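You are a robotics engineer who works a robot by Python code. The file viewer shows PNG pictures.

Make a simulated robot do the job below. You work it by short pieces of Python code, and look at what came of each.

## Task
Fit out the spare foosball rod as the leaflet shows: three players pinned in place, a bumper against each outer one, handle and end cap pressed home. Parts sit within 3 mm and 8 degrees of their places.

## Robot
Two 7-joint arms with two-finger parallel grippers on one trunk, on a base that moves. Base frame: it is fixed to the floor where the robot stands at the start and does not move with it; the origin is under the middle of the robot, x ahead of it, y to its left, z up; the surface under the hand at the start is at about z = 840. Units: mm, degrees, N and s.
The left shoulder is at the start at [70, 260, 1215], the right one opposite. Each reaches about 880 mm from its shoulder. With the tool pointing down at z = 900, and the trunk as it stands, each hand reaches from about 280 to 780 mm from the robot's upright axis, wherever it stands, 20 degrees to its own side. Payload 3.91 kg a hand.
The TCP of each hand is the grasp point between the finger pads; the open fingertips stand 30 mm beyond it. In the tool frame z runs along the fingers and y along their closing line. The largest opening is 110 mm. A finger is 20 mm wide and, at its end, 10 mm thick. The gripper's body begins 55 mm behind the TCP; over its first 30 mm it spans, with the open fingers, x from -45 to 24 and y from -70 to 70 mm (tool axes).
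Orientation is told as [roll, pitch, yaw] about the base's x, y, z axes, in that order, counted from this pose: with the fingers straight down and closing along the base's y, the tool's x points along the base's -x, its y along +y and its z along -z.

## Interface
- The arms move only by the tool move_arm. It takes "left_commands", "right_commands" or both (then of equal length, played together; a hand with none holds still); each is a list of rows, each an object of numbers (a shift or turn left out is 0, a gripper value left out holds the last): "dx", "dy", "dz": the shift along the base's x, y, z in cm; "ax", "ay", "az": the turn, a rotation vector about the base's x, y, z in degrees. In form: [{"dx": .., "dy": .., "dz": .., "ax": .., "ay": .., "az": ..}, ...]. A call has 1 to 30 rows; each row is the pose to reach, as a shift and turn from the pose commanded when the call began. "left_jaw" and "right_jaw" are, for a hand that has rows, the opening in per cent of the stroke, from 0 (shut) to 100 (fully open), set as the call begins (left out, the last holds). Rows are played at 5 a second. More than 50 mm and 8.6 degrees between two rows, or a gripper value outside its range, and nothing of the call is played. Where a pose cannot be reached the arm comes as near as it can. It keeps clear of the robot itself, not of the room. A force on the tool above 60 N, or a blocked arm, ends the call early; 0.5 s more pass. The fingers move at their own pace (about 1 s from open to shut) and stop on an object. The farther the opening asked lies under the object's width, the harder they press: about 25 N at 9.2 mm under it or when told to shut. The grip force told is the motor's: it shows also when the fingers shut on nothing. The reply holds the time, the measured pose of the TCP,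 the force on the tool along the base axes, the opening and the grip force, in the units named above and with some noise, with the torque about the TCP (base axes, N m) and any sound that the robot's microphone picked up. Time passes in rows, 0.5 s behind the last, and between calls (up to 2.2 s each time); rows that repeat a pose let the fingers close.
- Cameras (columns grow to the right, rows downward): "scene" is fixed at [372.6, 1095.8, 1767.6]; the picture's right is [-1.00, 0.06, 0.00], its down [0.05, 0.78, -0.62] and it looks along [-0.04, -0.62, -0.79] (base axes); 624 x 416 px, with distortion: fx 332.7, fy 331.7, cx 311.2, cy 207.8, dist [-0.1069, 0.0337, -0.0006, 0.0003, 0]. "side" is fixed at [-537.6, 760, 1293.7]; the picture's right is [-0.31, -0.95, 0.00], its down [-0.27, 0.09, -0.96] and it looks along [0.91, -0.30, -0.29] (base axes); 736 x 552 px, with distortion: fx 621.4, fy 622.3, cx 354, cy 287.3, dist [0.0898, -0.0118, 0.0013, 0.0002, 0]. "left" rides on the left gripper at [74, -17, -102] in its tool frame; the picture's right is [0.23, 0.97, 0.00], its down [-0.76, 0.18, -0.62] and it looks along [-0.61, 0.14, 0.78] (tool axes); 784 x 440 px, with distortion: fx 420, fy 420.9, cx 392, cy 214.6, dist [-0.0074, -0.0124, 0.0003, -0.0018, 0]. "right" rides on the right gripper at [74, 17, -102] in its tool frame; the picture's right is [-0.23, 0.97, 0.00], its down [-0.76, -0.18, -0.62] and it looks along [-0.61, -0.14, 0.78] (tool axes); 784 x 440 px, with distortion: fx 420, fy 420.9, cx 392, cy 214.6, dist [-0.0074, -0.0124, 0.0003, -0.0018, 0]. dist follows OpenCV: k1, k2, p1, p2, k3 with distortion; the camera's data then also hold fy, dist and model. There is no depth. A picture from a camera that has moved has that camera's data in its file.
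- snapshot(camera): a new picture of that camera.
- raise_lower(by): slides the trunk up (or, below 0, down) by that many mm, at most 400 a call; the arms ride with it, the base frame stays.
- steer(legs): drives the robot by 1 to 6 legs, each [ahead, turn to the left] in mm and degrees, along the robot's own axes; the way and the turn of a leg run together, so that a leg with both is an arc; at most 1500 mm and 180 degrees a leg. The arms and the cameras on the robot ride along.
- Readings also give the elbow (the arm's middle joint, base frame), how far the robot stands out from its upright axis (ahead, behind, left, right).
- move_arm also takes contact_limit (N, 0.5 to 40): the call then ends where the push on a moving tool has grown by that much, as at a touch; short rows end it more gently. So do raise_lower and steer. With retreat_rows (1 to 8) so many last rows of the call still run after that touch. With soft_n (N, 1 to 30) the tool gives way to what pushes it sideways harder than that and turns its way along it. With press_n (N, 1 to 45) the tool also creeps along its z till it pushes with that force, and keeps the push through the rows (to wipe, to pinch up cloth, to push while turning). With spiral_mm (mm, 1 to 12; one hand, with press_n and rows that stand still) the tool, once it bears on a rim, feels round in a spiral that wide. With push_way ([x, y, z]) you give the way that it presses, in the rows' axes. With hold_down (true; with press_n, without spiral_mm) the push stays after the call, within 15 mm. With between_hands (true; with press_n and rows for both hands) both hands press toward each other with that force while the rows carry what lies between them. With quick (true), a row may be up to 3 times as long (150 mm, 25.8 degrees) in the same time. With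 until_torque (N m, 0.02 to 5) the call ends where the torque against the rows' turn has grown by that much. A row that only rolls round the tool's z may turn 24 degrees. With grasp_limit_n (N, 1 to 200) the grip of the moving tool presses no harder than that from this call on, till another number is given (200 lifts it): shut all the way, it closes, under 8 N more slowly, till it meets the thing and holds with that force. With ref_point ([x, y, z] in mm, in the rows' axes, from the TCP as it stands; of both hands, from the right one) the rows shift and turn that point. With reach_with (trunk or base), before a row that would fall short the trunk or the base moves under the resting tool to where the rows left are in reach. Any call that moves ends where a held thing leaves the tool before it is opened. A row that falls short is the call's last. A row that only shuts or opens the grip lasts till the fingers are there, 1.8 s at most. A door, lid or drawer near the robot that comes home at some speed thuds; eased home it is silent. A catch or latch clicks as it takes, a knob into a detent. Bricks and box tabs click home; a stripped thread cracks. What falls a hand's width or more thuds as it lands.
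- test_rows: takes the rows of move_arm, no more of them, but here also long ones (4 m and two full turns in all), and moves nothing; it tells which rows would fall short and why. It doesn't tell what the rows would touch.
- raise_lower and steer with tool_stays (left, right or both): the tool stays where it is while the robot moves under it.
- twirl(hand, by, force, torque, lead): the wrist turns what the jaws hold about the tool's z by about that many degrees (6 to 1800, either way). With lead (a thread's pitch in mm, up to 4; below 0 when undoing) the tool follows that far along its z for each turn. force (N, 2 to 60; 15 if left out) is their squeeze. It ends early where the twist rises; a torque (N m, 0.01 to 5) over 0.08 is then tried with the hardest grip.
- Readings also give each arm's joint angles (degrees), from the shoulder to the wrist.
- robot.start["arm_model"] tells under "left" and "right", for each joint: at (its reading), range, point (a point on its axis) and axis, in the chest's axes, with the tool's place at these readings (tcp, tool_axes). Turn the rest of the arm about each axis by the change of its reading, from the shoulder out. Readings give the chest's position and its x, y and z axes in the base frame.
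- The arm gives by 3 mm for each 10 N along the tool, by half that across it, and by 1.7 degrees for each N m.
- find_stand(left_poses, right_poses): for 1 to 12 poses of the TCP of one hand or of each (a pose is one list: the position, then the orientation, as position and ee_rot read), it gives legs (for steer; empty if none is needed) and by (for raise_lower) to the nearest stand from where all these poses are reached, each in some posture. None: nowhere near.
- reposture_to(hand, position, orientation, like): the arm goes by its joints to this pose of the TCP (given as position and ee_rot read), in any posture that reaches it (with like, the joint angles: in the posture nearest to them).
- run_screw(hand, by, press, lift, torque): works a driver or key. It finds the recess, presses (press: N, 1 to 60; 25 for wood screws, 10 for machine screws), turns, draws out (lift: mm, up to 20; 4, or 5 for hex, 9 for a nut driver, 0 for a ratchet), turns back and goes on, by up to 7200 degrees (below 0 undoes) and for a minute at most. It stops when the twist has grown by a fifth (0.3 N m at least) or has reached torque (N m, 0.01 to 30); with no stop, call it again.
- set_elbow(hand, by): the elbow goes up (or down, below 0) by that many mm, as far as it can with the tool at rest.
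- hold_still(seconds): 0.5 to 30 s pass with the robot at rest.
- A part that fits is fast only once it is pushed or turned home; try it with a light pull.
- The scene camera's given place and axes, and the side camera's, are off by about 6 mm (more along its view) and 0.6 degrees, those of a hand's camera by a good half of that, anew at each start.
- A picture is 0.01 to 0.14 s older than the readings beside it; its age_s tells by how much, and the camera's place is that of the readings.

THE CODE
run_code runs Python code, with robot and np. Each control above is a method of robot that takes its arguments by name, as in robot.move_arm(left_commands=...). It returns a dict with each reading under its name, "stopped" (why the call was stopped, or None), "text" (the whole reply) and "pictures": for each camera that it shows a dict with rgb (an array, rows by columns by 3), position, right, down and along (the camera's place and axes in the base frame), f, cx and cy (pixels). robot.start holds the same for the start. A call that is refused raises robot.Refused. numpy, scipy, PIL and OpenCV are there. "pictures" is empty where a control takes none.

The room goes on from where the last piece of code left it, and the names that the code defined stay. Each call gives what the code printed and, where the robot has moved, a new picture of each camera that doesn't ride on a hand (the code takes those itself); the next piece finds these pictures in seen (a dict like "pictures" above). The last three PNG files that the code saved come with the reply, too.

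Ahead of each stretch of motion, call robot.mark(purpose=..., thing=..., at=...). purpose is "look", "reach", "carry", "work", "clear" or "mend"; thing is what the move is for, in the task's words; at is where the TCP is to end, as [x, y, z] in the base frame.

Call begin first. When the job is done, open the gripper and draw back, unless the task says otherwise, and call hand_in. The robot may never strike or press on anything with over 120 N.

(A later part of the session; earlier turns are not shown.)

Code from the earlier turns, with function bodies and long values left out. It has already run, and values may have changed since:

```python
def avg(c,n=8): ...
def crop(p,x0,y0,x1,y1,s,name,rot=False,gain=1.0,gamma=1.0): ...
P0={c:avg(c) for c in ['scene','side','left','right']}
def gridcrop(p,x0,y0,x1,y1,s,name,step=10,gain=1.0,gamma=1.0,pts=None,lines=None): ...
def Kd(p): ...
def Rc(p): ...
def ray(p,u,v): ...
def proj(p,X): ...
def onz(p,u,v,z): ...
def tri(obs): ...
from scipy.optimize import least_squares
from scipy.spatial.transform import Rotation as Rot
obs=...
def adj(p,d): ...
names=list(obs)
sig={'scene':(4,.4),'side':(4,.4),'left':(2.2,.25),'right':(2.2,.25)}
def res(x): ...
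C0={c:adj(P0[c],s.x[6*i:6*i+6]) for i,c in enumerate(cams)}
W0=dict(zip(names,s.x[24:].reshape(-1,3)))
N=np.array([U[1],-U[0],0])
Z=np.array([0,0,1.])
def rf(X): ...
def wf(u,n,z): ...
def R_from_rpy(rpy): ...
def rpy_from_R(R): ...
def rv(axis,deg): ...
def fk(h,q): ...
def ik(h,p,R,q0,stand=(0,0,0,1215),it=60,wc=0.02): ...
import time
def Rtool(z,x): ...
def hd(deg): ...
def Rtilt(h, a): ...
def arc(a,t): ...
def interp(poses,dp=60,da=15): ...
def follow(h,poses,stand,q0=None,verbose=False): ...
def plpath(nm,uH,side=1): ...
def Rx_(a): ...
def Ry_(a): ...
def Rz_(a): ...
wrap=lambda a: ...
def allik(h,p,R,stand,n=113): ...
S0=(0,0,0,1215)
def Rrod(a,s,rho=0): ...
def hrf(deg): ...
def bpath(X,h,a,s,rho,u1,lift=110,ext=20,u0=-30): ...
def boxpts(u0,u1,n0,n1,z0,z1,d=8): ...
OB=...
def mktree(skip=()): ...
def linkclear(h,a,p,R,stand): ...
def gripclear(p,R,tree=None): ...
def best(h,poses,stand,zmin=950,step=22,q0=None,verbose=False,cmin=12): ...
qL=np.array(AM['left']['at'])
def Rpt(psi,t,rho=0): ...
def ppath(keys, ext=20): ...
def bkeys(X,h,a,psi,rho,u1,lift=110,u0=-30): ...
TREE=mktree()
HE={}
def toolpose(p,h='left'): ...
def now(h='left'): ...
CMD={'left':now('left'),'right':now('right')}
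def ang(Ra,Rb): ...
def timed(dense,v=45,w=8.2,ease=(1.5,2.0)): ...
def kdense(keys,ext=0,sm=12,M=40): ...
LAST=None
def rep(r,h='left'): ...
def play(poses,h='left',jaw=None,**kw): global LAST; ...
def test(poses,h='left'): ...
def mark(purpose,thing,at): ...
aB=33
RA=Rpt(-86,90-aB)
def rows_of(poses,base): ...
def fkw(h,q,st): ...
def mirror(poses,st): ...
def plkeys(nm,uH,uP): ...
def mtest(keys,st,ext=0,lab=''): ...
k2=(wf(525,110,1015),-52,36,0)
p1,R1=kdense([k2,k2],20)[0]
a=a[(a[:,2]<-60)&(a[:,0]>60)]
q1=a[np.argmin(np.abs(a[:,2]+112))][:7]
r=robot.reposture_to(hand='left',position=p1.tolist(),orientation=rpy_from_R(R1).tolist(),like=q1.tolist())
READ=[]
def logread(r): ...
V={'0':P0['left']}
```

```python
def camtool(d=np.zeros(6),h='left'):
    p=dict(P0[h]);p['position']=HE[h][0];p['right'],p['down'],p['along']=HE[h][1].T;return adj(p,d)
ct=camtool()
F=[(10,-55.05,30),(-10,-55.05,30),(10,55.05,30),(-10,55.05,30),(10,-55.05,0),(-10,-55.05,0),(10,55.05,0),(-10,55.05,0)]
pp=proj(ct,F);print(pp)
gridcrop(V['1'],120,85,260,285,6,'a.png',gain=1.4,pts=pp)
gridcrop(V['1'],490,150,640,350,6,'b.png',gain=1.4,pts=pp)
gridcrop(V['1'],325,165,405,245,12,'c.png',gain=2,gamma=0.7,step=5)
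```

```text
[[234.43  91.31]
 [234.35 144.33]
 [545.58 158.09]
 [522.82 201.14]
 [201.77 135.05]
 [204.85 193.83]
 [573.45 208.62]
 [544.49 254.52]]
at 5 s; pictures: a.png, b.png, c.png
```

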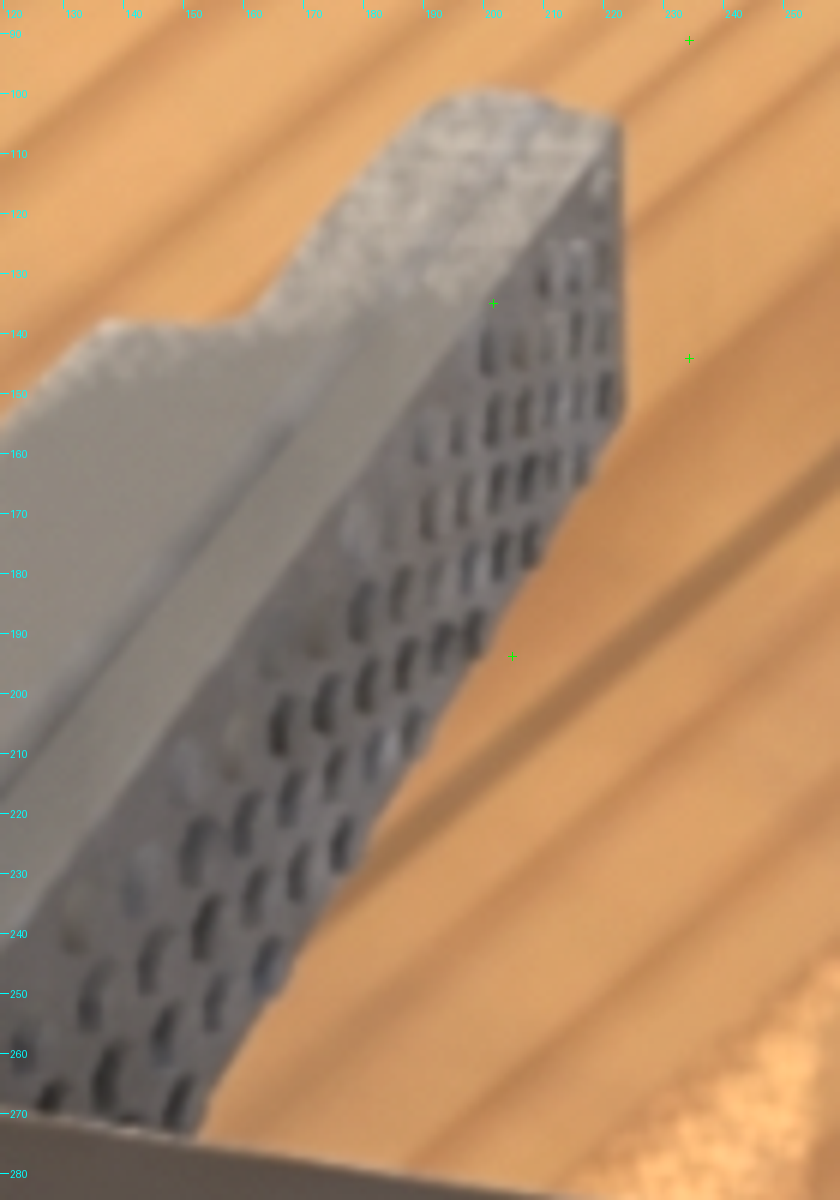

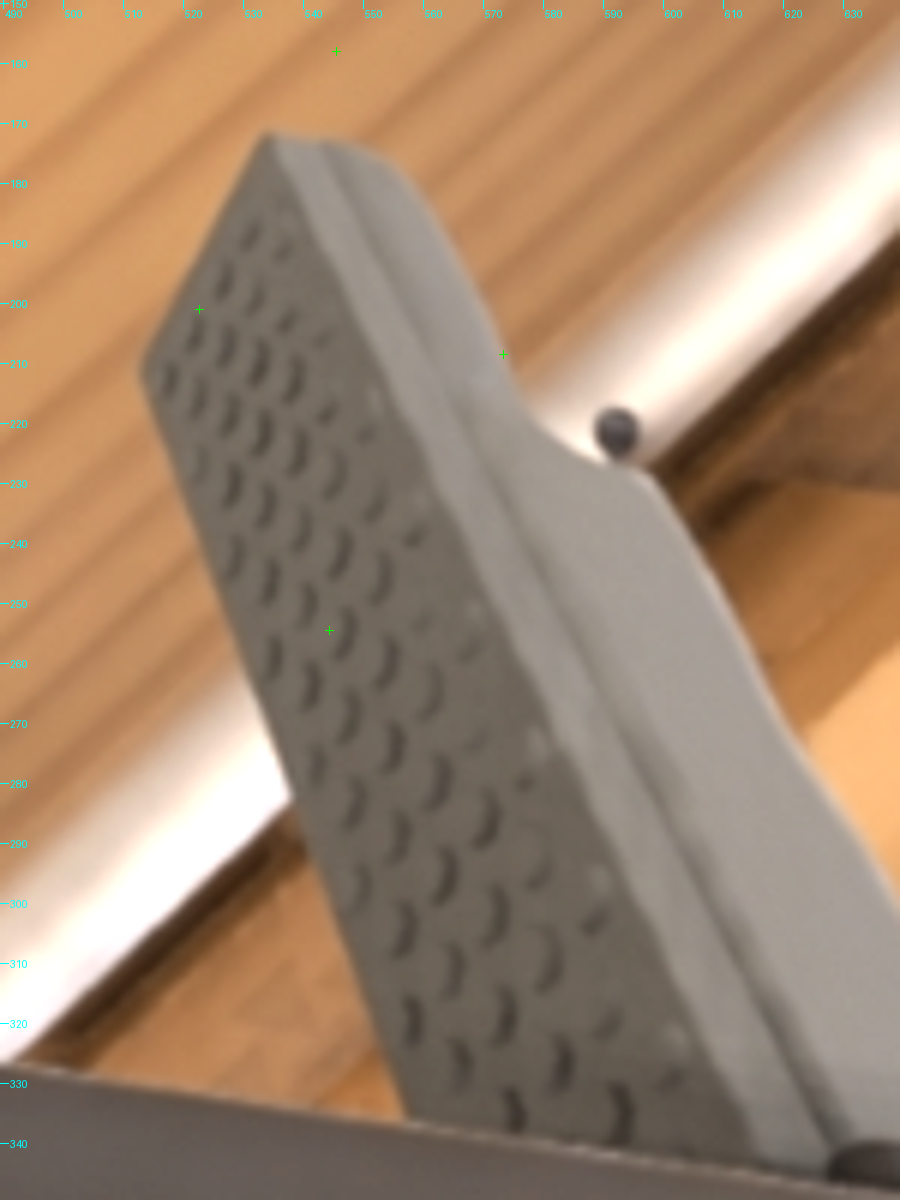

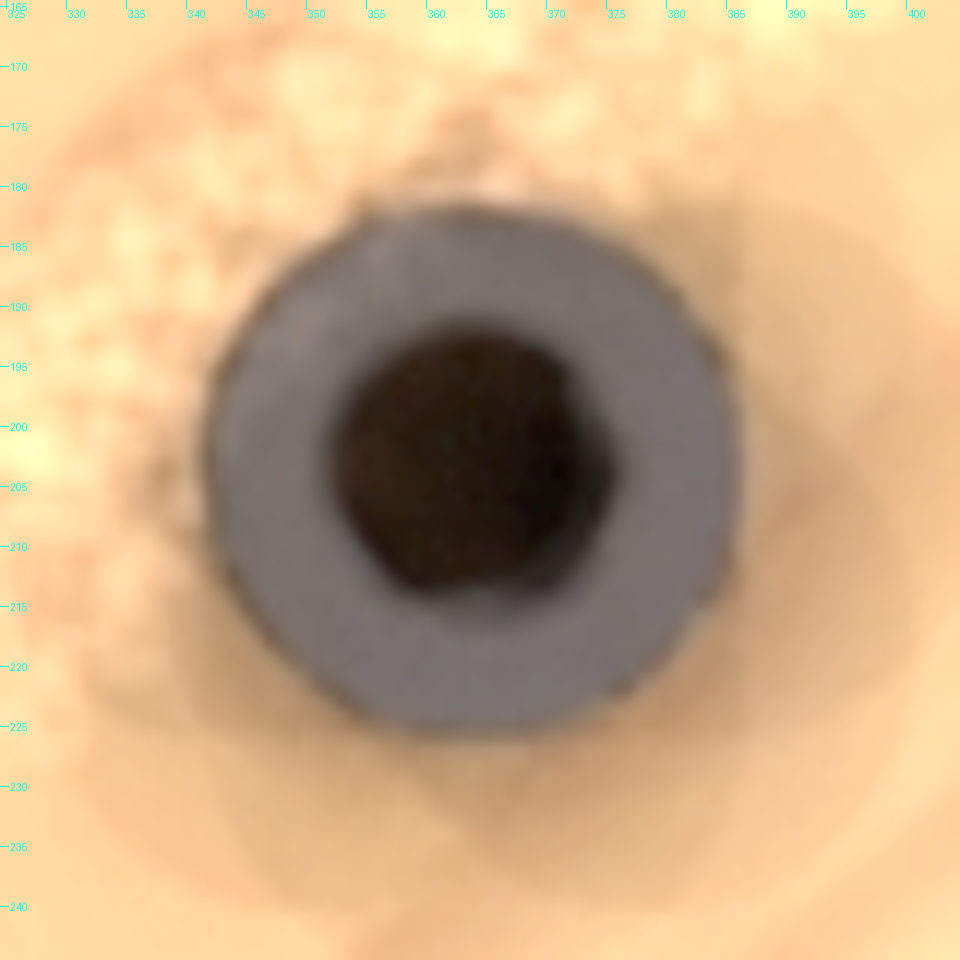

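```python
VO={k:{} for k in ['0','1']}
for n in names:
    if 'left' in obs[n]: VO['0'][n]=obs[n]['left']
VO['1']={'bumpA':(363.9,203.8),'H2':(592.5,221.2),'lf2':(357.7,62),'cap':(776,265.5)}
FO={'left':[((1,-1),(221.5,104.5),(120,237)),((-1,-1),(222.3,154),(153,273)),((1,1),(534.5,171.5),(614.5,341)),((-1,1),(513,211),(557,336))]}
def viewcam(p,d,e=None,h='left'):
    t,R=toolpose(p,h)
    if e is not None: t=t+e[:3];R=Rot.from_rotvec(np.radians(e[3:])).as_matrix()@R
    c=camtool(d,h);q=dict(p);q['position']=t+R@c['position'];q['right'],q['down'],q['along']=(R@Rc(c)).T;return q
def linedist(cam,A,B,uv):
    o=np.array(cam['position']);n=np.cross(A-o,B-o);n/=np.linalg.norm(n);return (ray(cam,*uv)@n)*cam['f']
XS=dict(W0);DH=np.zeros(6);EXTRA=[]
def bundle(show=True,sp=0.4,sr=0.06):
    global DH,C0,XS,EV
    vs=list(VO);nm=[n for n in list(obs)]+sorted({n for v in VO.values() for n in v if n not in obs})
    for n in nm:
        if n not in XS: XS[n]=tri([(viewcam(V[v],DH),*VO[v][n]) for v in vs if n in VO[v]])[0]
    fixed=['scene','side','right'];nv=len(vs)
    def unpack(x): return x[:18].reshape(3,6),x[18:24],x[24:26],x[26:26+6*nv].reshape(-1,6),x[26+6*nv:].reshape(-1,3)
    def res(x,out=False):
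        f,d,fw,ev,X=unpack(x);r=[];G=dict(zip(nm,X));info={}
        cs={c:adj(P0[c],f[i]) for i,c in enumerate(fixed)}
        for i,c in enumerate(fixed):
            ns=[n for n in obs if c in obs[n]];e=proj(cs[c],[G[n] for n in ns])-[obs[n][c] for n in ns];r+=list(e.ravel()/0.45)
            r+=list(f[i,:3]/sig[c][0])+list(f[i,3:]/sig[c][1]);info[c]=np.abs(e).max()
        vc={}
        for i,v in enumerate(vs):
            vc[v]=viewcam(V[v],d,ev[i]);ns=list(VO[v])
            if ns:
                e=proj(vc[v],[G[n] for n in ns])-[VO[v][n] for n in ns];r+=list(e.ravel()/0.45);info[v]={n:np.round(k,1).tolist() for n,k in zip(ns,e)}
            r+=list(ev[i,:3]/sp)+list(ev[i,3:]/sr)
        c=camtool(d);fr=[]
        for (sx,sy),uv,uv2 in FO['left']:
            A=np.array([sx*fw[0],sy*55.05,fw[1]]);fr+=list(proj(c,A)[0]-uv)+[linedist(c,A,A-[0,0,50],uv2)]
        r+=list(np.array(fr)/0.7);info['fing']=np.round(fr,1)
        r+=list(d[:3]/2.5)+list(d[3:]/.3)+[(fw[0]-10)/.5,(fw[1]-30)/2.]
        g=G.get
        r+=[(g('H1')[2]-g('H2')[2])/.3,(g('H3')[2]-g('H2')[2])/.3,(g('plA')[2]-g('plB')[2])/.3,(g('plA')[2]-g('plC')[2])/.3,(g('bumpA')[2]-g('bumpB')[2])/.5,(g('pin1')[2]-g('pin3')[2])/.5,(g('s1')[2]-g('s3')[2])/.3,(g('s1')[2]-g('s2')[2])/.3]
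        r+=list((g('H1')+g('H3')-2*g('H2'))/0.2)
        for fn in EXTRA: r+=list(fn(G,vc))
        return (info,cs) if out else np.array(r)
    x0=np.r_[np.zeros(18),DH,10,30,np.zeros(6*nv),np.array([XS[n] for n in nm]).ravel()]
    s=least_squares(res,x0,loss='soft_l1',max_nfev=25)
    f,d,fw,ev,X=unpack(s.x);DH=d;XS.update(zip(nm,X));info,cs=res(s.x,True);C0.update(cs);EV=dict(zip(vs,ev))
    print('hand-eye',d,'finger',fw)
    if show:
        for k,v in info.items(): print(k,v,EV.get(k,''))
t0=time.time();bundle();print(time.time()-t0)
for n in ['H1','H2','H3','tip','end','bumpA','cap','plA','pin1']: print(n,rf(XS[n]))
c1=viewcam(V['1'],DH);print('bumper dia',np.linalg.norm(onz(c1,341.3,203.8,863)-onz(c1,386.4,203.8,863)),'bore',np.linalg.norm(onz(c1,351.7,203.8,863)-onz(c1,376.2,203.8,863)))
```

```text
hand-eye [ 3.95  2.84  1.18  0.08 -0.02 -0.43] finger [ 9.56 28.37]
scene 1.890519087116644 
side 0.8082259475310138 
right 0.29633478112828016 
0 {'H1': [0.3, 0.2], 'H2': [-0.4, -0.0], 'H3': [0.1, 0.0], 'b1': [-0.1, -0.0], 's1': [0.0, 0.2], 'bumpA': [0.1, 0.0], 'plC': [-0.1, 0.2], 'lf1': [0.1, 0.2], 'lf2': [0.1, -0.3]} [ 0.12  0.12  0.07  0.   -0.17  0.01]
1 {'bumpA': [0.0, -0.1], 'H2': [0.1, -0.1], 'lf2': [-0.1, -0.3], 'cap': [0.1, 0.1]} [ 2.82 -0.17  0.28 -0.06 -0.04  0.03]
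fing [ 0.5 -0.4  0.6  0.1 -0.  -2.9 -0.6  0.2  0.5 -0.5  0.9 -0. ] 
10.315000057220459
H1 [622.19  -1.4  916.79]
H2 [431.97  -1.28 916.84]
H3 [241.71  -1.16 916.88]
tip [  0.6   -1.12 908.68]
end [901.64  -0.34 909.49]
bumpA [531.31  97.44 862.98]
cap [ 300.93 -173.78  859.65]
plA [-185.16  -19.87  864.28]
pin1 [ 709.07 -191.76  880.97]
bumper dia 31.747948884958017 bore 17.246849986030956
at 5 s; pictures: none, as the robot has not moved
```

```python
print(rf(onz(c1,363.9,203.8,863)))
XA=wf(531.5,97,856.5)
k3=(XA-42*RA[:,2]+10*Z,-86,90-aB,0)
seg3=timed(kdense([k2,(k3[0]+40*Z,-80,52,0),k3],20))
print(len(seg3),[gripclear(*p) for p in seg3[-4:]])
k4=(XA,-86,90-aB,0)
car=timed(kdense([k4,(XA+100*Z,-86,90-aB,0),(wf(-30,0,975),90,-aB,-8),(wf(-30,0,909),90,-aB,-8),(wf(648,0,909),90,-aB,-8)],20,sm=0))
r=test(seg3+car)
if 'every row' in r['text']:
    mark('reach','bumper',kdense([k4,k4],20)[0][0])
    r=play(seg3,jaw=60);logread(r);print(READ[-1][0]-READ[-1][2][0],READ[-1][1]-rpy_from_R(READ[-1][2][1]))
    V['2']=avg('left',4)
    c=viewcam(V['2'],DH)
    gridcrop(V['2'],0,0,784,440,2,'a.png',step=20,gain=1.3,pts=proj(c,[XS['bumpA'],XS['H2'],XS['H3'],XS['lf2'],XS['lf1']]))
```

```text
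[532.72  94.77 863.  ]
7 [[49, 91, 160, 124], [25, 63, 137, 94], [22, 43, 116, 64], [23, 41, 109, 52]]
every row is in reach
t 6.8 stopped None | tcp(u,n,z) [585.49  92.1  898.96] err [ 2.12 -1.27 -1.31] 0.18 | F(u,n,z) [-0.38  0.18  0.  ] T [-0.01 -0.01  0.03] open 59.7 0.1 q [77.8, 69.0, -118.1, 44.1, -26.4, 79.2, -145.9] chest z 1214.7
    ["left joints allow a turn about the tool's z of: [100.0, -300.0]"]
[ 1.55 -0.12 -0.06] [-0.    0.07  0.01]
at 7 s; pictures: scene, side, a.png
```

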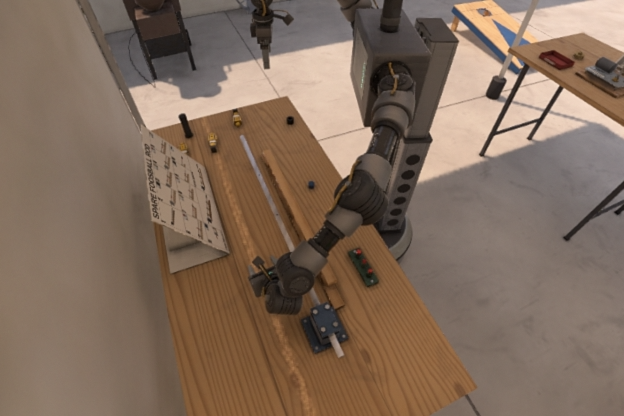

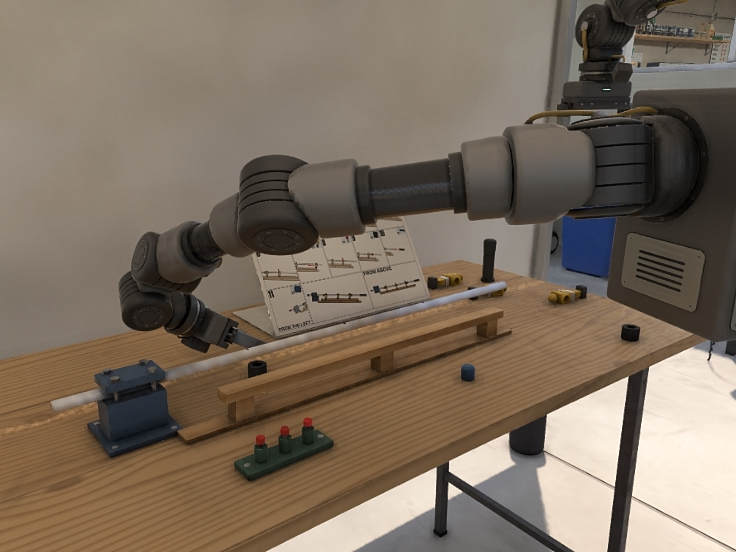

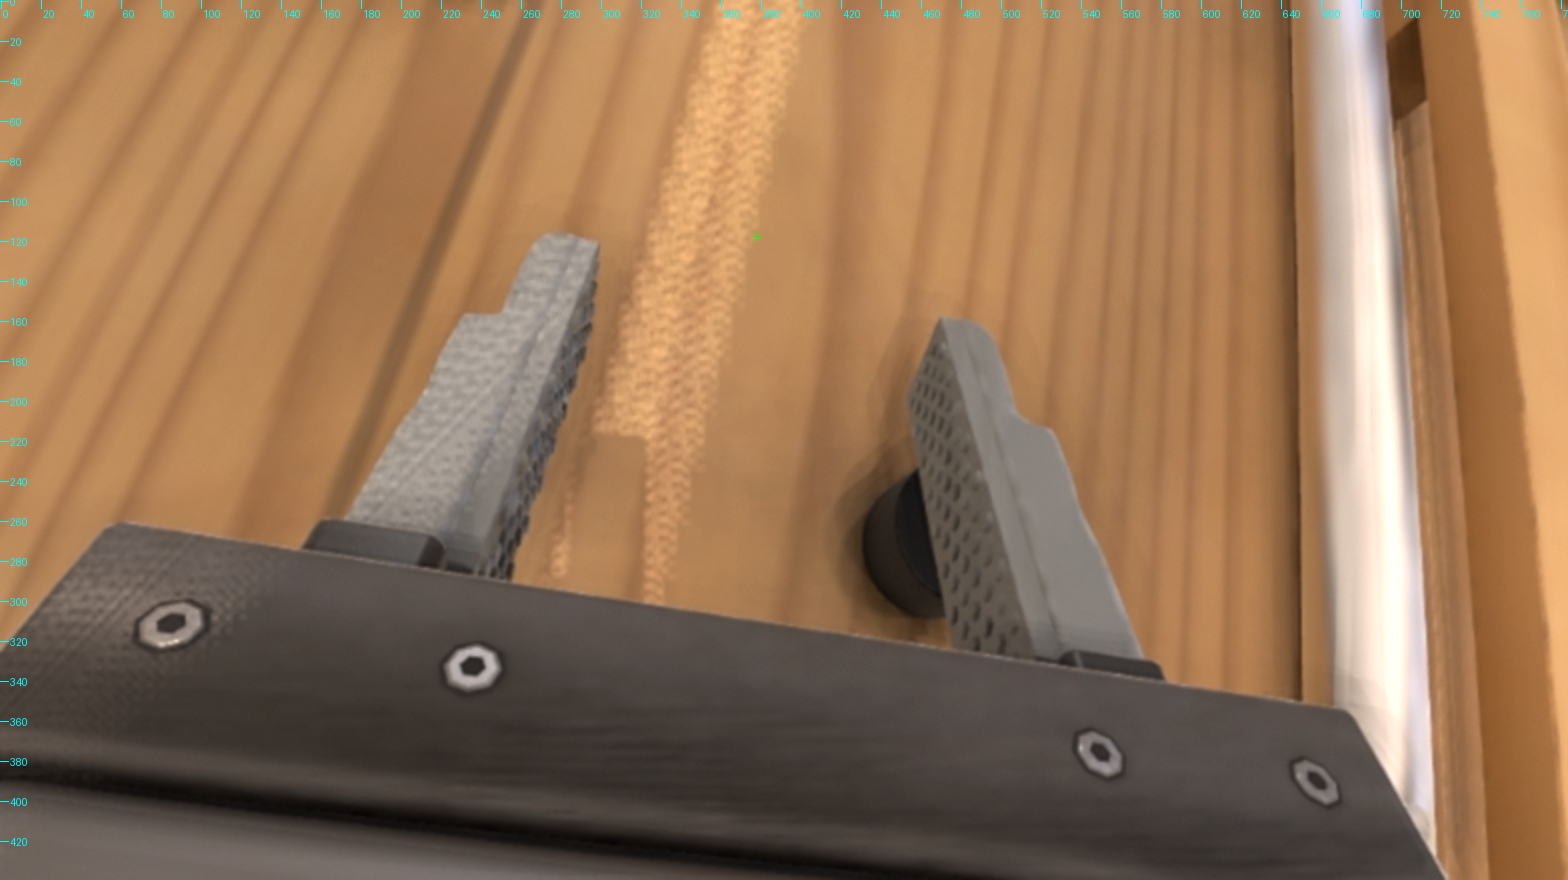

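```python
print(LAST['text'])
sd=avg('side',4);sc=avg('scene',4)
gridcrop(sd,150,290,330,420,8,'a.png',gain=1.4)
gridcrop(V['2'],400,200,520,330,8,'b.png',gain=2,gamma=0.8)
print([ (np.round(rf(p+30*R[:,2])).tolist()) for p,R in seg3])
```

```text
t: 6.8
left_position: [481.6, 627.3, 898.9]
left_ee_rot: [0.3, 57.1, 113.6]
left_ft_force: [0.3, -0.3, 0.0]
left_ft_torque: [-0.01, -0.01, 0.03]
left_opening: 59.7
left_grasp_force: 0.1
left_joint angles: [77.8, 69.0, -118.1, 44.1, -26.4, 79.2, -145.9]
left_elbow: [225.1, 605.6, 1165.5]
right_position: [456.7, -30.5, 1215.6]
right_ee_rot: [-0.1, -0.1, 0.0]
right_ft_force: [-0.1, 0.3, 0.1]
right_ft_torque: [0.03, 0.0, 0.0]
right_opening: 110.1
right_grasp_force: 0.1
right_joint angles: [144.0, 1.9, -117.5, 97.4, -56.8, 50.4, -172.8]
right_elbow: [304.7, -242.0, 1512.6]
left joints allow a turn about the tool's z of: [100.0, -300.0]
trunk travel left (down, up): [-725.0, 215.0]
robot x, y, heading: [2.0, -2.0, 0.1]
stands out: [531.0, 284.0, 829.0, 330.0]
chest position: [-0.5, -0.1, 1214.7]
chest axes: [[1.0, 0.0001, -0.0002], [-0.0001, 1.0, -0.0002], [0.0002, 0.0002, 1.0]]
[[523.0, 112.0, 1000.0], [532.0, 108.0, 981.0], [541.0, 104.0, 961.0], [550.0, 100.0, 941.0], [557.0, 97.0, 918.0], [558.0, 95.0, 893.0], [558.0, 95.0, 884.0]]
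at 7 s; pictures: a.png, b.png
```

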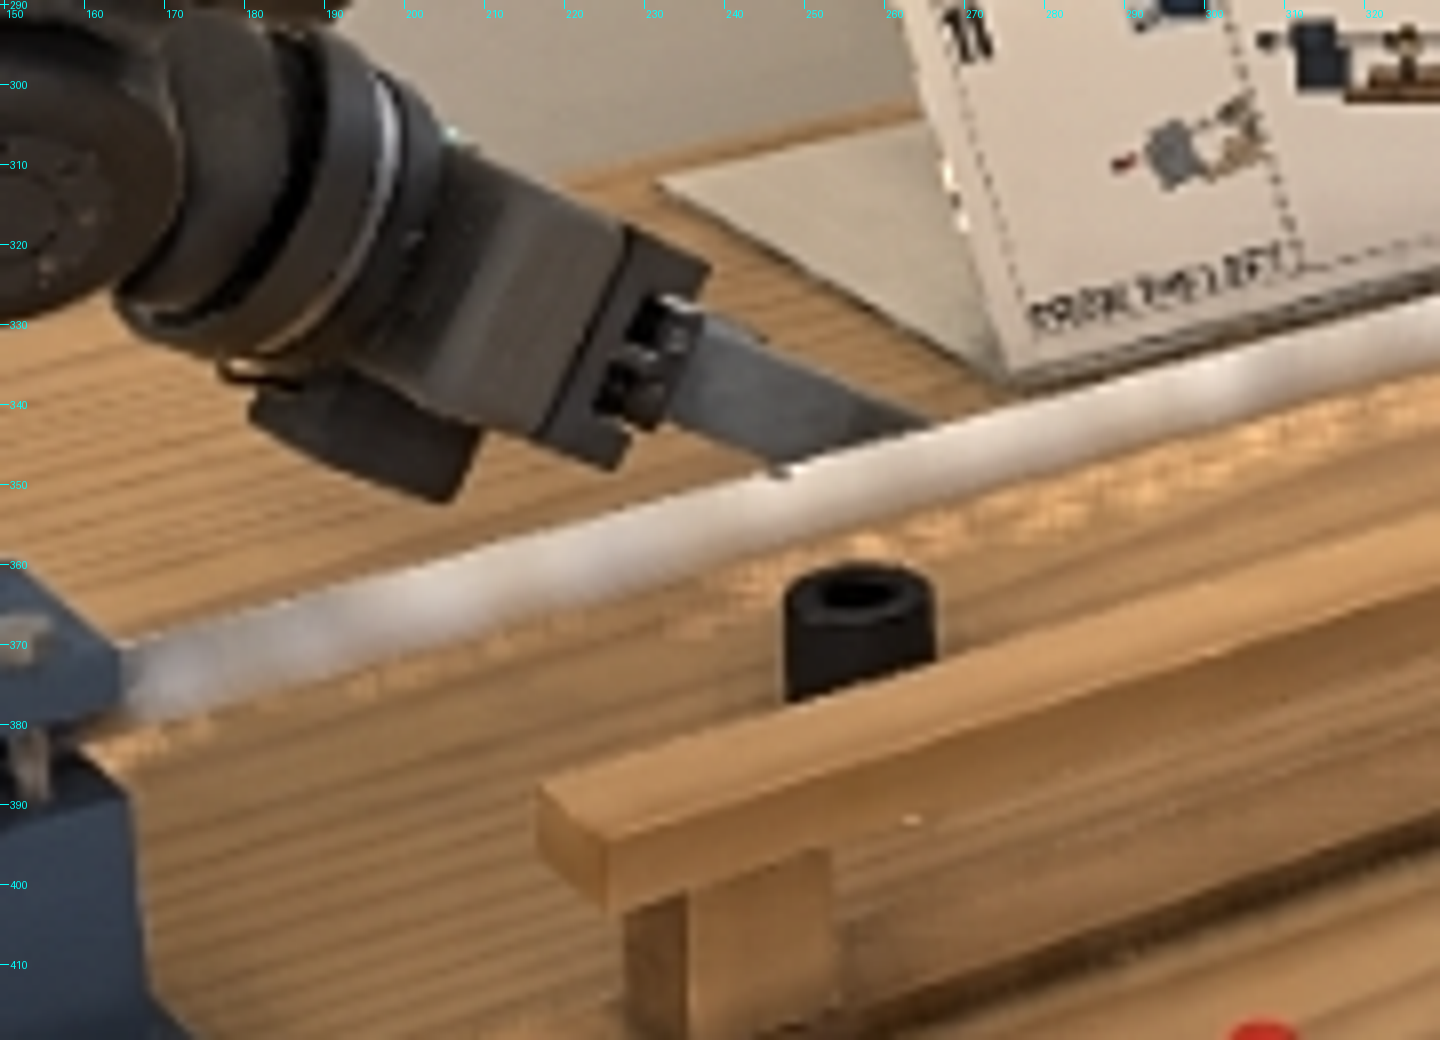

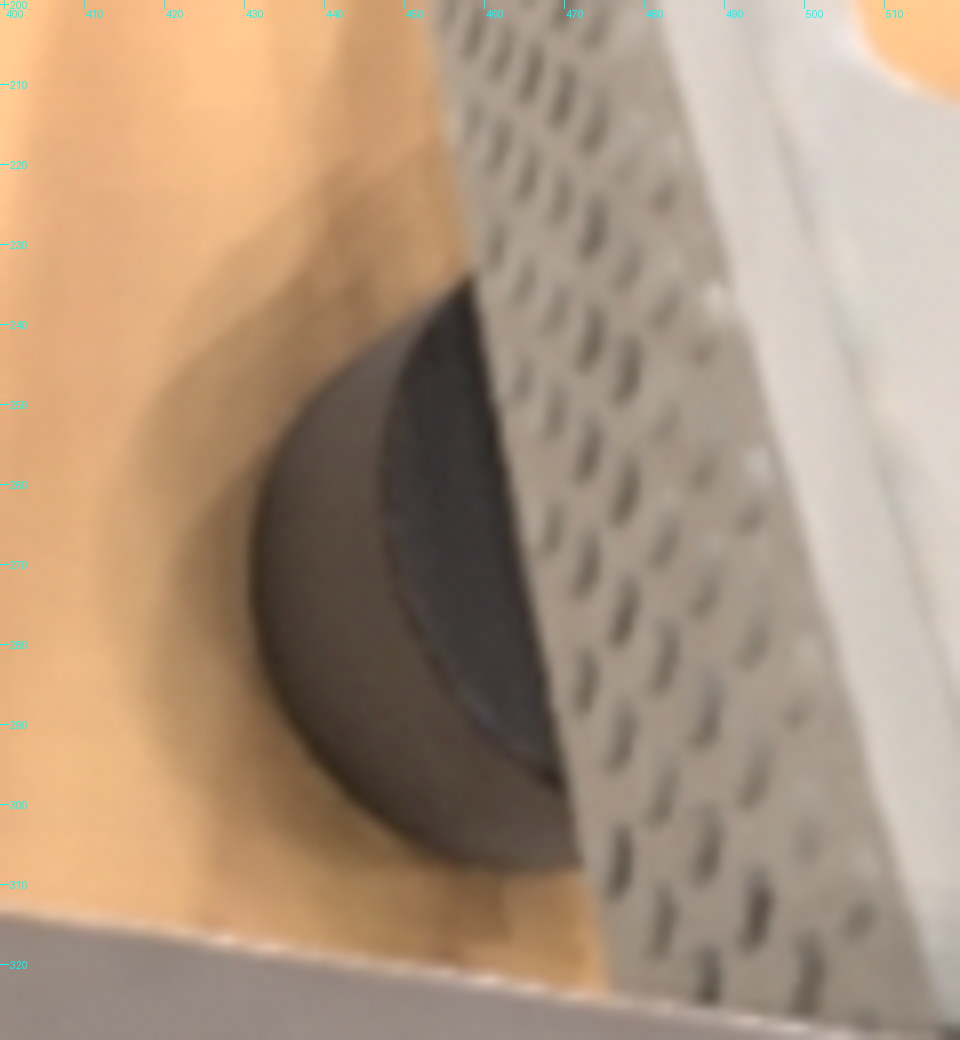

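```python
print(rf(onz(C0['side'],256.7,363.2,863)))
def fitcirc(cam,pts,z,r=None):
    X=np.array([onz(cam,*q,z) for q in pts])[:,:2]
    f=lambda c:np.linalg.norm(X-c[:2],axis=1)-(r or c[2])
    s=least_squares(f,np.r_[X.mean(0)+[-3,-3],15]);return np.r_[s.x[:2],z],s.x[2],np.round(s.fun,2)
c2=viewcam(V['2'],DH)
for pts,z in (([(458.5,233.8),(451,244),(447.3,256),(447.8,268),(453,281),(460,291),(469.7,298.5)],863),([(436.5,250.5),(431.3,262),(430.7,273),(434,286),(443,298.5),(453,305.8),(463,308.3),(471,307.5)],841)):
    X,r_,e=fitcirc(c2,pts,z,16);print(rf(X),e)
XA=fitcirc(c2,[(458.5,233.8),(451,244),(447.3,256),(447.8,268),(453,281),(460,291),(469.7,298.5)],863,16)[0];XA[2]=856.5
def gripclear(p,R,tree=None,op=50):
    X=((tree or TREE).data-p)@R
    def bd(lo,hi): return np.linalg.norm(np.maximum(0,np.maximum(np.array(lo)-X,X-np.array(hi))),axis=1).min()
    bx=[([-24,-54,-120],[24,54,-52]),([-45,-32,-125],[-24,32,-82]),([-38,-38,-150],[38,38,-110]),([58,-36,-130],[94,2,-90])]
    tb=min(((p+R@np.array([x,y,z]))[2]-840) for lo,hi in bx for x in(lo[0],hi[0]) for y in(lo[1],hi[1]) for z in(lo[2],hi[2]))
    return [round(bd(*b)) for b in bx]+[round(bd([-10,-op/2-16,-55],[10,op/2+16,30])),round(tb)]
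for a in (33,40):
  for h in (-86,-92,-98,-104,-110,95,105,115):
    R=Rpt(h,90-a);p=XA-20*R[:,2]
    out=[]
    for zc in (1215,1170):
        s=allik('left',p,R,(0,0,0,zc));s=s[s[:,10]>980];s=s[(s[:,0]>30)&(s[:,2]<-30)]
        out.append(np.round(s[np.argmax(s[:,7])][:8]).tolist() if len(s) else None)
    print(a,h,gripclear(p,R),out)
```

```text
[580.2   47.52 863.  ]
[582.41  41.88 863.  ] [-0.08 -0.06  0.11  0.12 -0.11 -0.   -0.04]
[582.3   42.36 841.  ] [-0.05  0.01 -0.07 -0.01 -0.02  0.21  0.07 -0.26]
33 -86 [0, 0, 0, 55, 0, 34] [[71.0, 77.0, -117.0, 55.0, -15.0, 74.0, -141.0, 30.0], [88.0, 79.0, -125.0, 59.0, -32.0, 72.0, -151.0, 21.0]]
33 -92 [0, 6, 0, 59, 0, 34] [[56.0, 69.0, -116.0, 38.0, 48.0, 85.0, -92.0, 30.0], [64.0, 72.0, -123.0, 40.0, 62.0, 86.0, -77.0, 22.0]]
33 -98 [0, 17, 12, 63, 1, 34] [[64.0, 68.0, -122.0, 39.0, 29.0, 90.0, -111.0, 25.0], [67.0, 71.0, -124.0, 40.0, 48.0, 92.0, -91.0, 23.0]]
33 -104 [0, 28, 22, 67, 6, 34] [[68.0, 65.0, -127.0, 35.0, 12.0, 95.0, -129.0, 20.0], [72.0, 69.0, -128.0, 39.0, 34.0, 96.0, -106.0, 19.0]]
33 -110 [2, 39, 37, 71, 11, 34] [[68.0, 60.0, -131.0, 27.0, 0.0, 102.0, -144.0, 13.0], [75.0, 66.0, -132.0, 35.0, 24.0, 101.0, -119.0, 14.0]]
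33 95 [0, 12, 6, 48, 0, 34] [None, None]
33 105 [0, 30, 27, 50, 7, 34] [None, None]
33 115 [5, 48, 47, 55, 15, 34] [None, None]
40 -86 [0, 0, 0, 62, 0, 44] [[83.0, 77.0, -124.0, 60.0, -29.0, 65.0, -150.0, 22.0], [98.0, 79.0, -130.0, 63.0, -42.0, 64.0, -156.0, 16.0]]
40 -92 [0, 5, 0, 64, 0, 44] [[85.0, 73.0, -130.0, 54.0, -30.0, 72.0, -156.0, 16.0], [99.0, 74.0, -138.0, 58.0, -42.0, 71.0, -162.0, 9.0]]
40 -98 [0, 16, 13, 67, 0, 44] [[60.0, 66.0, -126.0, 31.0, 62.0, 88.0, -82.0, 21.0], [70.0, 68.0, -134.0, 35.0, 70.0, 88.0, -71.0, 13.0]]
40 -104 [0, 26, 25, 70, 3, 44] [[61.0, 64.0, -125.0, 29.0, 53.0, 94.0, -92.0, 21.0], [68.0, 67.0, -127.0, 33.0, 63.0, 97.0, -79.0, 18.0]]
40 -110 [0, 36, 37, 73, 8, 44] [[65.0, 63.0, -129.0, 29.0, 42.0, 97.0, -105.0, 18.0], [71.0, 66.0, -130.0, 32.0, 54.0, 101.0, -91.0, 14.0]]
40 95 [0, 10, 7, 55, 0, 44] [None, None]
40 105 [0, 27, 27, 56, 4, 44] [None, None]
40 115 [3, 45, 47, 59, 11, 44] [None, None]
at 7 s; pictures: none, as the robot has not moved
```

```python
ct=camtool(DH)
for uv in [(53,261),(677,355),(0,327),(724,439)]:
    rr=ray(ct,*uv);o=ct['position'];print(uv,o+rr*(24-o[0])/rr[0])
for uv in [(160,259),(213,266),(535,326),(578,331),(231,156),(252,155),(267,117),(527,214)]:
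    rr=ray(ct,*uv);o=ct['position'];print(uv,o+rr*(10-o[0])/rr[0])
OB['rod']=np.array([wf(u,8*np.cos(t),909+8*np.sin(t)) for u in np.arange(0,902,3) for t in np.linspace(0,2*np.pi,16,endpoint=False)]);TREE=mktree()
def gripclear(p,R,tree=None,op=50):
    X=((tree or TREE).data-p)@R
    def bd(lo,hi): return np.linalg.norm(np.maximum(0,np.maximum(np.array(lo)-X,X-np.array(hi))),axis=1).min()
    bx=[([-24,-52,-120],[24,52,-54]),([-45,-32,-125],[-24,32,-82]),([-38,-38,-150],[38,38,-110]),([58,-36,-130],[94,2,-90])]
    tb=min(((p+R@np.array([x,y,z]))[2]-840) for lo,hi in bx for x in(lo[0],hi[0]) for y in(lo[1],hi[1]) for z in(lo[2],hi[2]))
    return [round(bd(*b)) for b in bx]+[round(min(bd([-10,-op/2-18,-55],[10,op/2+18,0]),bd([-10,-op/2-10,0],[10,op/2+10,30]))),round(tb)]
for h,dl in ((-100,24),(-104,18),(-104,22),(-108,14),(-108,18),(-112,10),(-112,14)):
    R=Rpt(h,57);y=R[:,1]*np.sign(R[:,1]@N);p=XA+dl*y-20*R[:,2];op=32+2*dl+10
    s=allik('left',p,R,S0);s=s[(s[:,0]>30)&(s[:,2]<-30)]
    print(h,dl,op,gripclear(p,R,op=op),gripclear(p+40*Z,R,op=op),np.round(s[np.argmax(s[:,7])][:8]).tolist() if len(s) else None,linkclear('left',s,p,R,S0).round().min() if len(s) else None)
```

```text
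(53, 261) [ 24.   -52.7  -57.16]
(677, 355) [ 24.    52.94 -56.63]
(0, 327) [ 24.   -52.29 -68.84]
(724, 439) [ 24.    52.66 -71.87]
(160, 259) [ 10.   -45.52 -41.15]
(213, 266) [ 10.   -35.45 -40.73]
(535, 326) [ 10.    34.72 -43.07]
(578, 331) [ 10.    45.57 -42.57]
(231, 156) [ 10.   -43.65  -0.67]
(252, 155) [ 10.   -38.64   1.87]
(267, 117) [ 10.   -39.93  25.4 ]
(527, 214) [10.   44.4  -0.06]
-100 24 90 [16, 46, 34, 85, 6, 34] [21, 45, 41, 113, 0, 74] [67.0, 62.0, -123.0, 29.0, 0.0, 96.0, -136.0, 19.0] 0.0
-104 18 78 [14, 47, 39, 83, 10, 34] [20, 47, 45, 112, 0, 74] [67.0, 60.0, -125.0, 26.0, 0.0, 100.0, -139.0, 15.0] 9.0
-104 22 86 [18, 51, 43, 86, 10, 34] [24, 51, 48, 115, 0, 74] [65.0, 59.0, -124.0, 23.0, 0.0, 101.0, -138.0, 14.0] 17.0
-108 14 70 [14, 50, 46, 83, 14, 34] [22, 51, 51, 112, 2, 74] [65.0, 57.0, -126.0, 20.0, 0.0, 105.0, -141.0, 10.0] 22.0
-108 18 78 [18, 54, 50, 86, 14, 34] [26, 55, 54, 114, 2, 74] [62.0, 54.0, -123.0, 12.0, 0.0, 109.0, -141.0, 6.0] 33.0
-112 10 62 [15, 53, 52, 83, 17, 34] [24, 54, 57, 112, 3, 74] None None
-112 14 70 [18, 57, 55, 86, 17, 34] [28, 58, 60, 114, 3, 74] None None
at 7 s; pictures: none, as the robot has not moved
```

```python
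HE['left']=(np.array([73.5,-16.5,-102.5]),HE['left'][1])
qn=np.array(LAST['left_joint angles'])
for leg in [(150,-15),(135,-20),(150,-10),(165,-12)]:
  st=(*arc(*leg),1215);print(leg)
  for h in (-118,-125,-135):
    R=Rpt(h,57);p=XA-20*R[:,2];o=[]
    for pp in (p,p-35*R[:,2]+10*Z):
        s=allik('left',pp,R,st);s=s[(s[:,2]<30)&(s[:,1]<90)]
        if len(s): s=np.c_[s,linkclear('left',s,pp,R,st)];s=s[s[:,11]>15]
        o.append(np.round(s[np.argmax(s[:,7])][[0,1,2,3,4,5,6,7,11]]).astype(int).tolist() if len(s) else None)
    print(' ',h,gripclear(p,R,op=44),o)
  for zc in (1400,1425):
    st=(*arc(*leg),zc);h=-125
    for psi in (90,-90):
      print('   ',zc,psi,[best('left',ppath([(XA+(zc-1215)*Z,h,57,0),(wf(-30,0,969),psi,-33,rho),(wf(-30,0,909),psi,-33,rho),(wf(648,0,909),psi,-33,rho)]),st)[0] for rho in (-30,-15,0,15,30)],[best('left',plpath(nm,uH,1),st)[0] for nm,uH in [('A',620),('C',240)]])
```

```text
(150, -15)
  -118 [12, 54, 54, 81, 21, 34] [[-53, 80, -23, 43, 46, 103, -124, 12, 21], [-59, 82, -14, 38, 33, 109, -135, 6, 54]]
  -125 [21, 66, 67, 86, 26, 34] [[-37, 89, -49, 50, 24, 98, -153, 17, 65], [20, 89, -103, 42, 15, 105, -160, 10, 89]]
  -135 [33, 83, 83, 93, 31, 34] [[42, 86, -132, 45, 39, 101, -146, 14, 73], [51, 86, -137, 38, 29, 109, -154, 6, 101]]
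    1400 90 [-2, -2, -1, 3, 7] [13, 14]
    1400 -90 [-2, 1, -1, 9, -1] [13, 14]
    1425 90 [-2, -1, 2, 5, -2] [11, -1]
    1425 -90 [-2, 3, 9, 6, -2] [11, -1]
(135, -20)
  -118 [12, 54, 54, 81, 21, 34] [[-19, 87, -67, 42, -30, 103, 159, 12, 55], [-26, 86, -62, 33, -20, 111, 168, 4, 76]]
  -125 [21, 66, 67, 86, 26, 34] [[27, 87, -118, 42, -24, 103, 160, 12, 74], [-48, 84, -36, 33, 9, 110, -167, 5, 91]]
  -135 [33, 83, 83, 93, 31, 34] [[-26, 87, -65, 42, 26, 103, -160, 12, 79], [-9, 86, -80, 32, 16, 111, -167, 4, 108]]
    1400 90 [-2, -2, -1, -1, -2] [8, 14]
    1400 -90 [-2, -1, 4, 6, 4] [8, 14]
    1425 90 [-2, -1, -1, -1, -2] [18, 10]
    1425 -90 [-2, -1, 5, 6, -1] [18, 10]
(150, -10)
  -118 [12, 54, 54, 81, 21, 34] [[35, 88, -116, 51, 39, 95, -132, 20, 34], [56, 89, -133, 46, 29, 102, -139, 13, 63]]
  -125 [21, 66, 67, 86, 26, 34] [[47, 85, -129, 48, 45, 99, -130, 16, 39], [55, 86, -132, 42, 34, 107, -137, 8, 68]]
  -135 [33, 83, 83, 93, 31, 34] [[51, 82, -135, 43, 53, 105, -128, 10, 51], [61, 82, -141, 38, 40, 111, -137, 4, 83]]
    1400 90 [-2, -2, -1, -1, -1] [0, -1]
    1400 -90 [-2, -1, -1, -1, -2] [0, -1]
    1425 90 [-2, -1, -1, -1, -1] [5, -2]
    1425 -90 [-2, -1, -1, -2, -2] [5, -2]
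(165, -12)
  -118 [12, 54, 54, 81, 21, 34] [[-50, 85, -30, 48, 46, 98, -126, 16, 26], [-56, 84, -17, 42, 39, 107, -130, 8, 49]]
  -125 [21, 66, 67, 86, 26, 34] [[35, 88, -121, 50, 39, 97, -139, 18, 51], [35, 89, -116, 44, 30, 105, -145, 10, 77]]
  -135 [33, 83, 83, 93, 31, 34] [[43, 85, -130, 45, 51, 103, -133, 12, 58], [58, 85, -141, 40, 39, 109, -142, 6, 89]]
    1400 90 [-2, -2, -2, 2, -1] [8, 14]
    1400 -90 [-2, -1, -1, 3, -1] [8, 14]
    1425 90 [-2, -2, -1, 4, 7] [8, -1]
    1425 -90 [-2, -1, 2, 3, -2] [8, -1]
at 7 s; pictures: none, as the robot has not moved
```

```python
CMD['left']=now()
c2=viewcam(V['2'],DH)
HE0=np.array([74,-17.3,-102.]);DH[:3]+=0*(HE0-HE['left'][0])
def fingclear(p,R,op):
    # least gap between the fingers and the standing bumper
    th=np.linspace(0,2*np.pi,48);X=np.array([[XA[0]+16*np.cos(t),XA[1]+16*np.sin(t),z] for t in th for z in (841,852,863)]);X=(X-p)@R
    def bd(lo,hi): return np.linalg.norm(np.maximum(0,np.maximum(np.array(lo)-X,X-np.array(hi))),axis=1).min()
    return round(min(bd([-10,op/2,-55],[10,op/2+14,30]),bd([-10,-op/2-14,-55],[10,-op/2,30])),1)
p_,R_=CMD['left'];kc=(p_+20*R_[:,2],-86,57,0)
for h,dl in ((-105,18),(-108,14),(-112,11),(-116,8)):
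    R=Rpt(h,57);y=R[:,1]*np.sign(R[:,1]@N);G=XA+dl*y;op=32+2*dl+9
    ks=[kc,(G+27*Z+4*y,h,57,0),(G+20*Z,h,57,0),(G,h,57,0)]
    ps=timed(kdense(ks,20,sm=6),v=12,w=5)
    print(h,dl,op,[(min(gripclear(*q,op=op)[:5]),fingclear(*q,op)) for q in ps]);test(ps)
```

```text
-105 18 77 [(25, np.float64(11.3)), (20, np.float64(9.8)), (14, np.float64(8.6)), (8, np.float64(7.4)), (4, np.float64(4.0)), (7, np.float64(4.5)), (10, np.float64(4.5)), (11, np.float64(4.5))]
every row is in reach
-108 14 69 [(28, np.float64(11.4)), (25, np.float64(10.1)), (19, np.float64(9.2)), (14, np.float64(8.2)), (8, np.float64(7.1)), (6, np.float64(4.0)), (10, np.float64(4.5)), (13, np.float64(4.5)), (14, np.float64(4.5))]
every row is in reach
-112 11 63 [(29, np.float64(11.6)), (28, np.float64(10.3)), (23, np.float64(10.2)), (18, np.float64(8.7)), (14, np.float64(7.9)), (9, np.float64(6.9)), (8, np.float64(4.1)), (12, np.float64(4.5)), (16, np.float64(4.5)), (16, np.float64(4.5))]
every row is in reach
-116 8 57 [(29, np.float64(11.8)), (28, np.float64(10.4)), (26, np.float64(10.1)), (21, np.float64(9.3)), (16, np.float64(8.1)), (12, np.float64(7.2)), (9, np.float64(4.1)), (14, np.float64(4.5)), (18, np.float64(4.5)), (17, np.float64(4.5))]
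left hand would fall short: row 9, 10 (row 9: the arm is stretched; short by 8.0 mm and 0.0 degrees; the last pose is in reach with the trunk moved by -50.0 mm; with reach_with the robot looks for a place from which the rows are in reach)
at 7 s; pictures: scene, side
```

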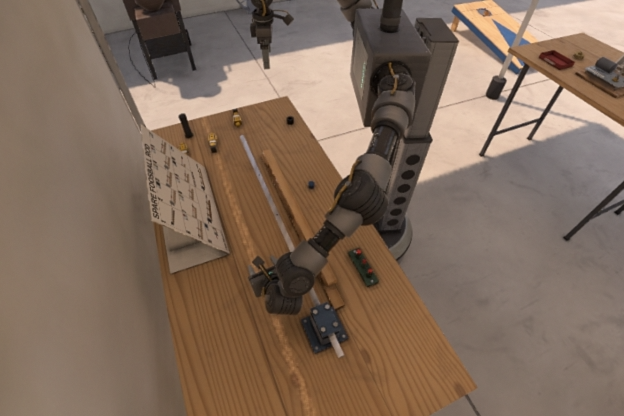

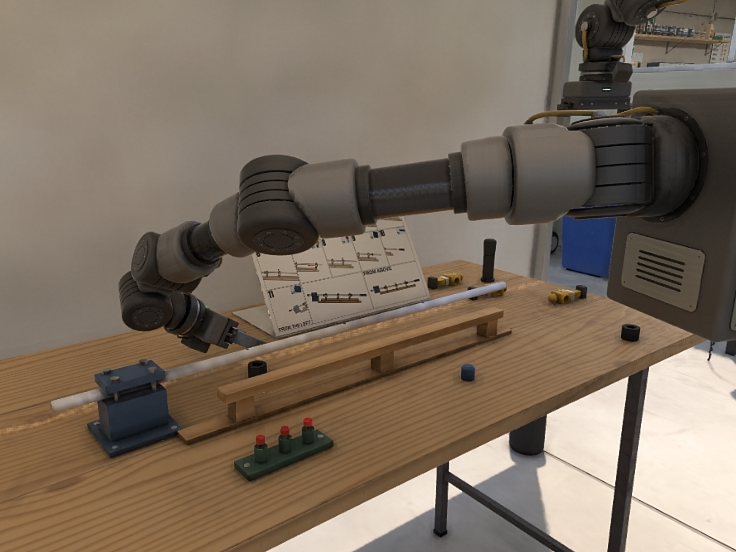

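```python
bundle()
for n in ['H1','H2','H3','tip','end','bumpA','cap','plA','pin1']: print(n,rf(XS[n]))
c2=viewcam(V['2'],DH)
XA=fitcirc(c2,[(458.5,233.8),(451,244),(447.3,256),(447.8,268),(453,281),(460,291),(469.7,298.5)],863,16)[0];XA[2]=856.5;print(rf(XA))
hA=-110;RA=Rpt(hA,57);yA=RA[:,1]*np.sign(RA[:,1]@N);G=XA+12*yA
ps=timed(kdense([kc,(G+29*Z+4*yA,hA,57,0)],20),v=12,w=5)
mark('mend','bumper',G-20*RA[:,2])
r=play(ps,jaw=66,contact_limit=8);logread(r)
V['3']=avg('left',4);c3=viewcam(V['3'],DH)
th=np.linspace(0,2*np.pi,25)
circ=lambda X,r,a=np.array([1.,0,0]),b=np.array([0,1.,0]):np.array([X+r*np.cos(t)*a+r*np.sin(t)*b for t in th])
gridcrop(V['3'],0,0,784,440,2,'a.png',step=20,gain=1.5,lines=[proj(c3,circ(XA+6.5*Z,16))])
```

```text
hand-eye [ 4.45  1.86  2.61 -0.    0.   -0.45] finger [ 9.57 29.36]
scene 1.719716723941275 
side 0.715856619206761 
right 0.2786923591010009 
0 {'H1': [0.3, 0.1], 'H2': [-0.2, -0.1], 'H3': [0.1, -0.0], 'b1': [-0.1, -0.1], 's1': [0.1, 0.1], 'bumpA': [0.2, 0.0], 'plC': [-0.2, 0.2], 'lf1': [0.2, 0.0], 'lf2': [0.0, -0.1]} [-0.07  0.22  0.08  0.01  0.01  0.01]
1 {'bumpA': [0.1, -0.1], 'H2': [-0.0, -0.1], 'lf2': [-0.2, -0.1], 'cap': [0.1, 0.0]} [-0.46 -0.12  0.12 -0.02 -0.01  0.02]
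fing [ 0.4 -0.3  0.9  0.   0.1 -2.7 -0.8  0.2  0.6 -0.7  0.9 -0. ] 
H1 [622.52  -3.28 915.63]
H2 [432.54  -3.2  915.66]
H3 [242.53  -3.12 915.67]
tip [  2.05  -3.15 906.79]
end [901.97  -2.66 908.85]
bumpA [531.87  95.54 861.25]
cap [ 301.61 -175.78  858.93]
plA [-183.6   -21.75  861.93]
pin1 [ 709.69 -193.84  880.43]
[581.07  42.83 856.5 ]
t 8.7 stopped None | tcp(u,n,z) [590.61  62.76 897.78] err [-0.75 -0.85  1.39] 0.37 | F(u,n,z) [-0.03 -0.22  0.3 ] T [-0.01  0.04  0.01] open 65.7 0.0 q [77.6, 59.8, -137.7, 30.2, -6.8, 101.8, -147.2] chest z 1212.6
    ["left joints allow a turn about the tool's z of: [40.0, -290.0]"]
at 9 s; pictures: scene, side, a.png
```

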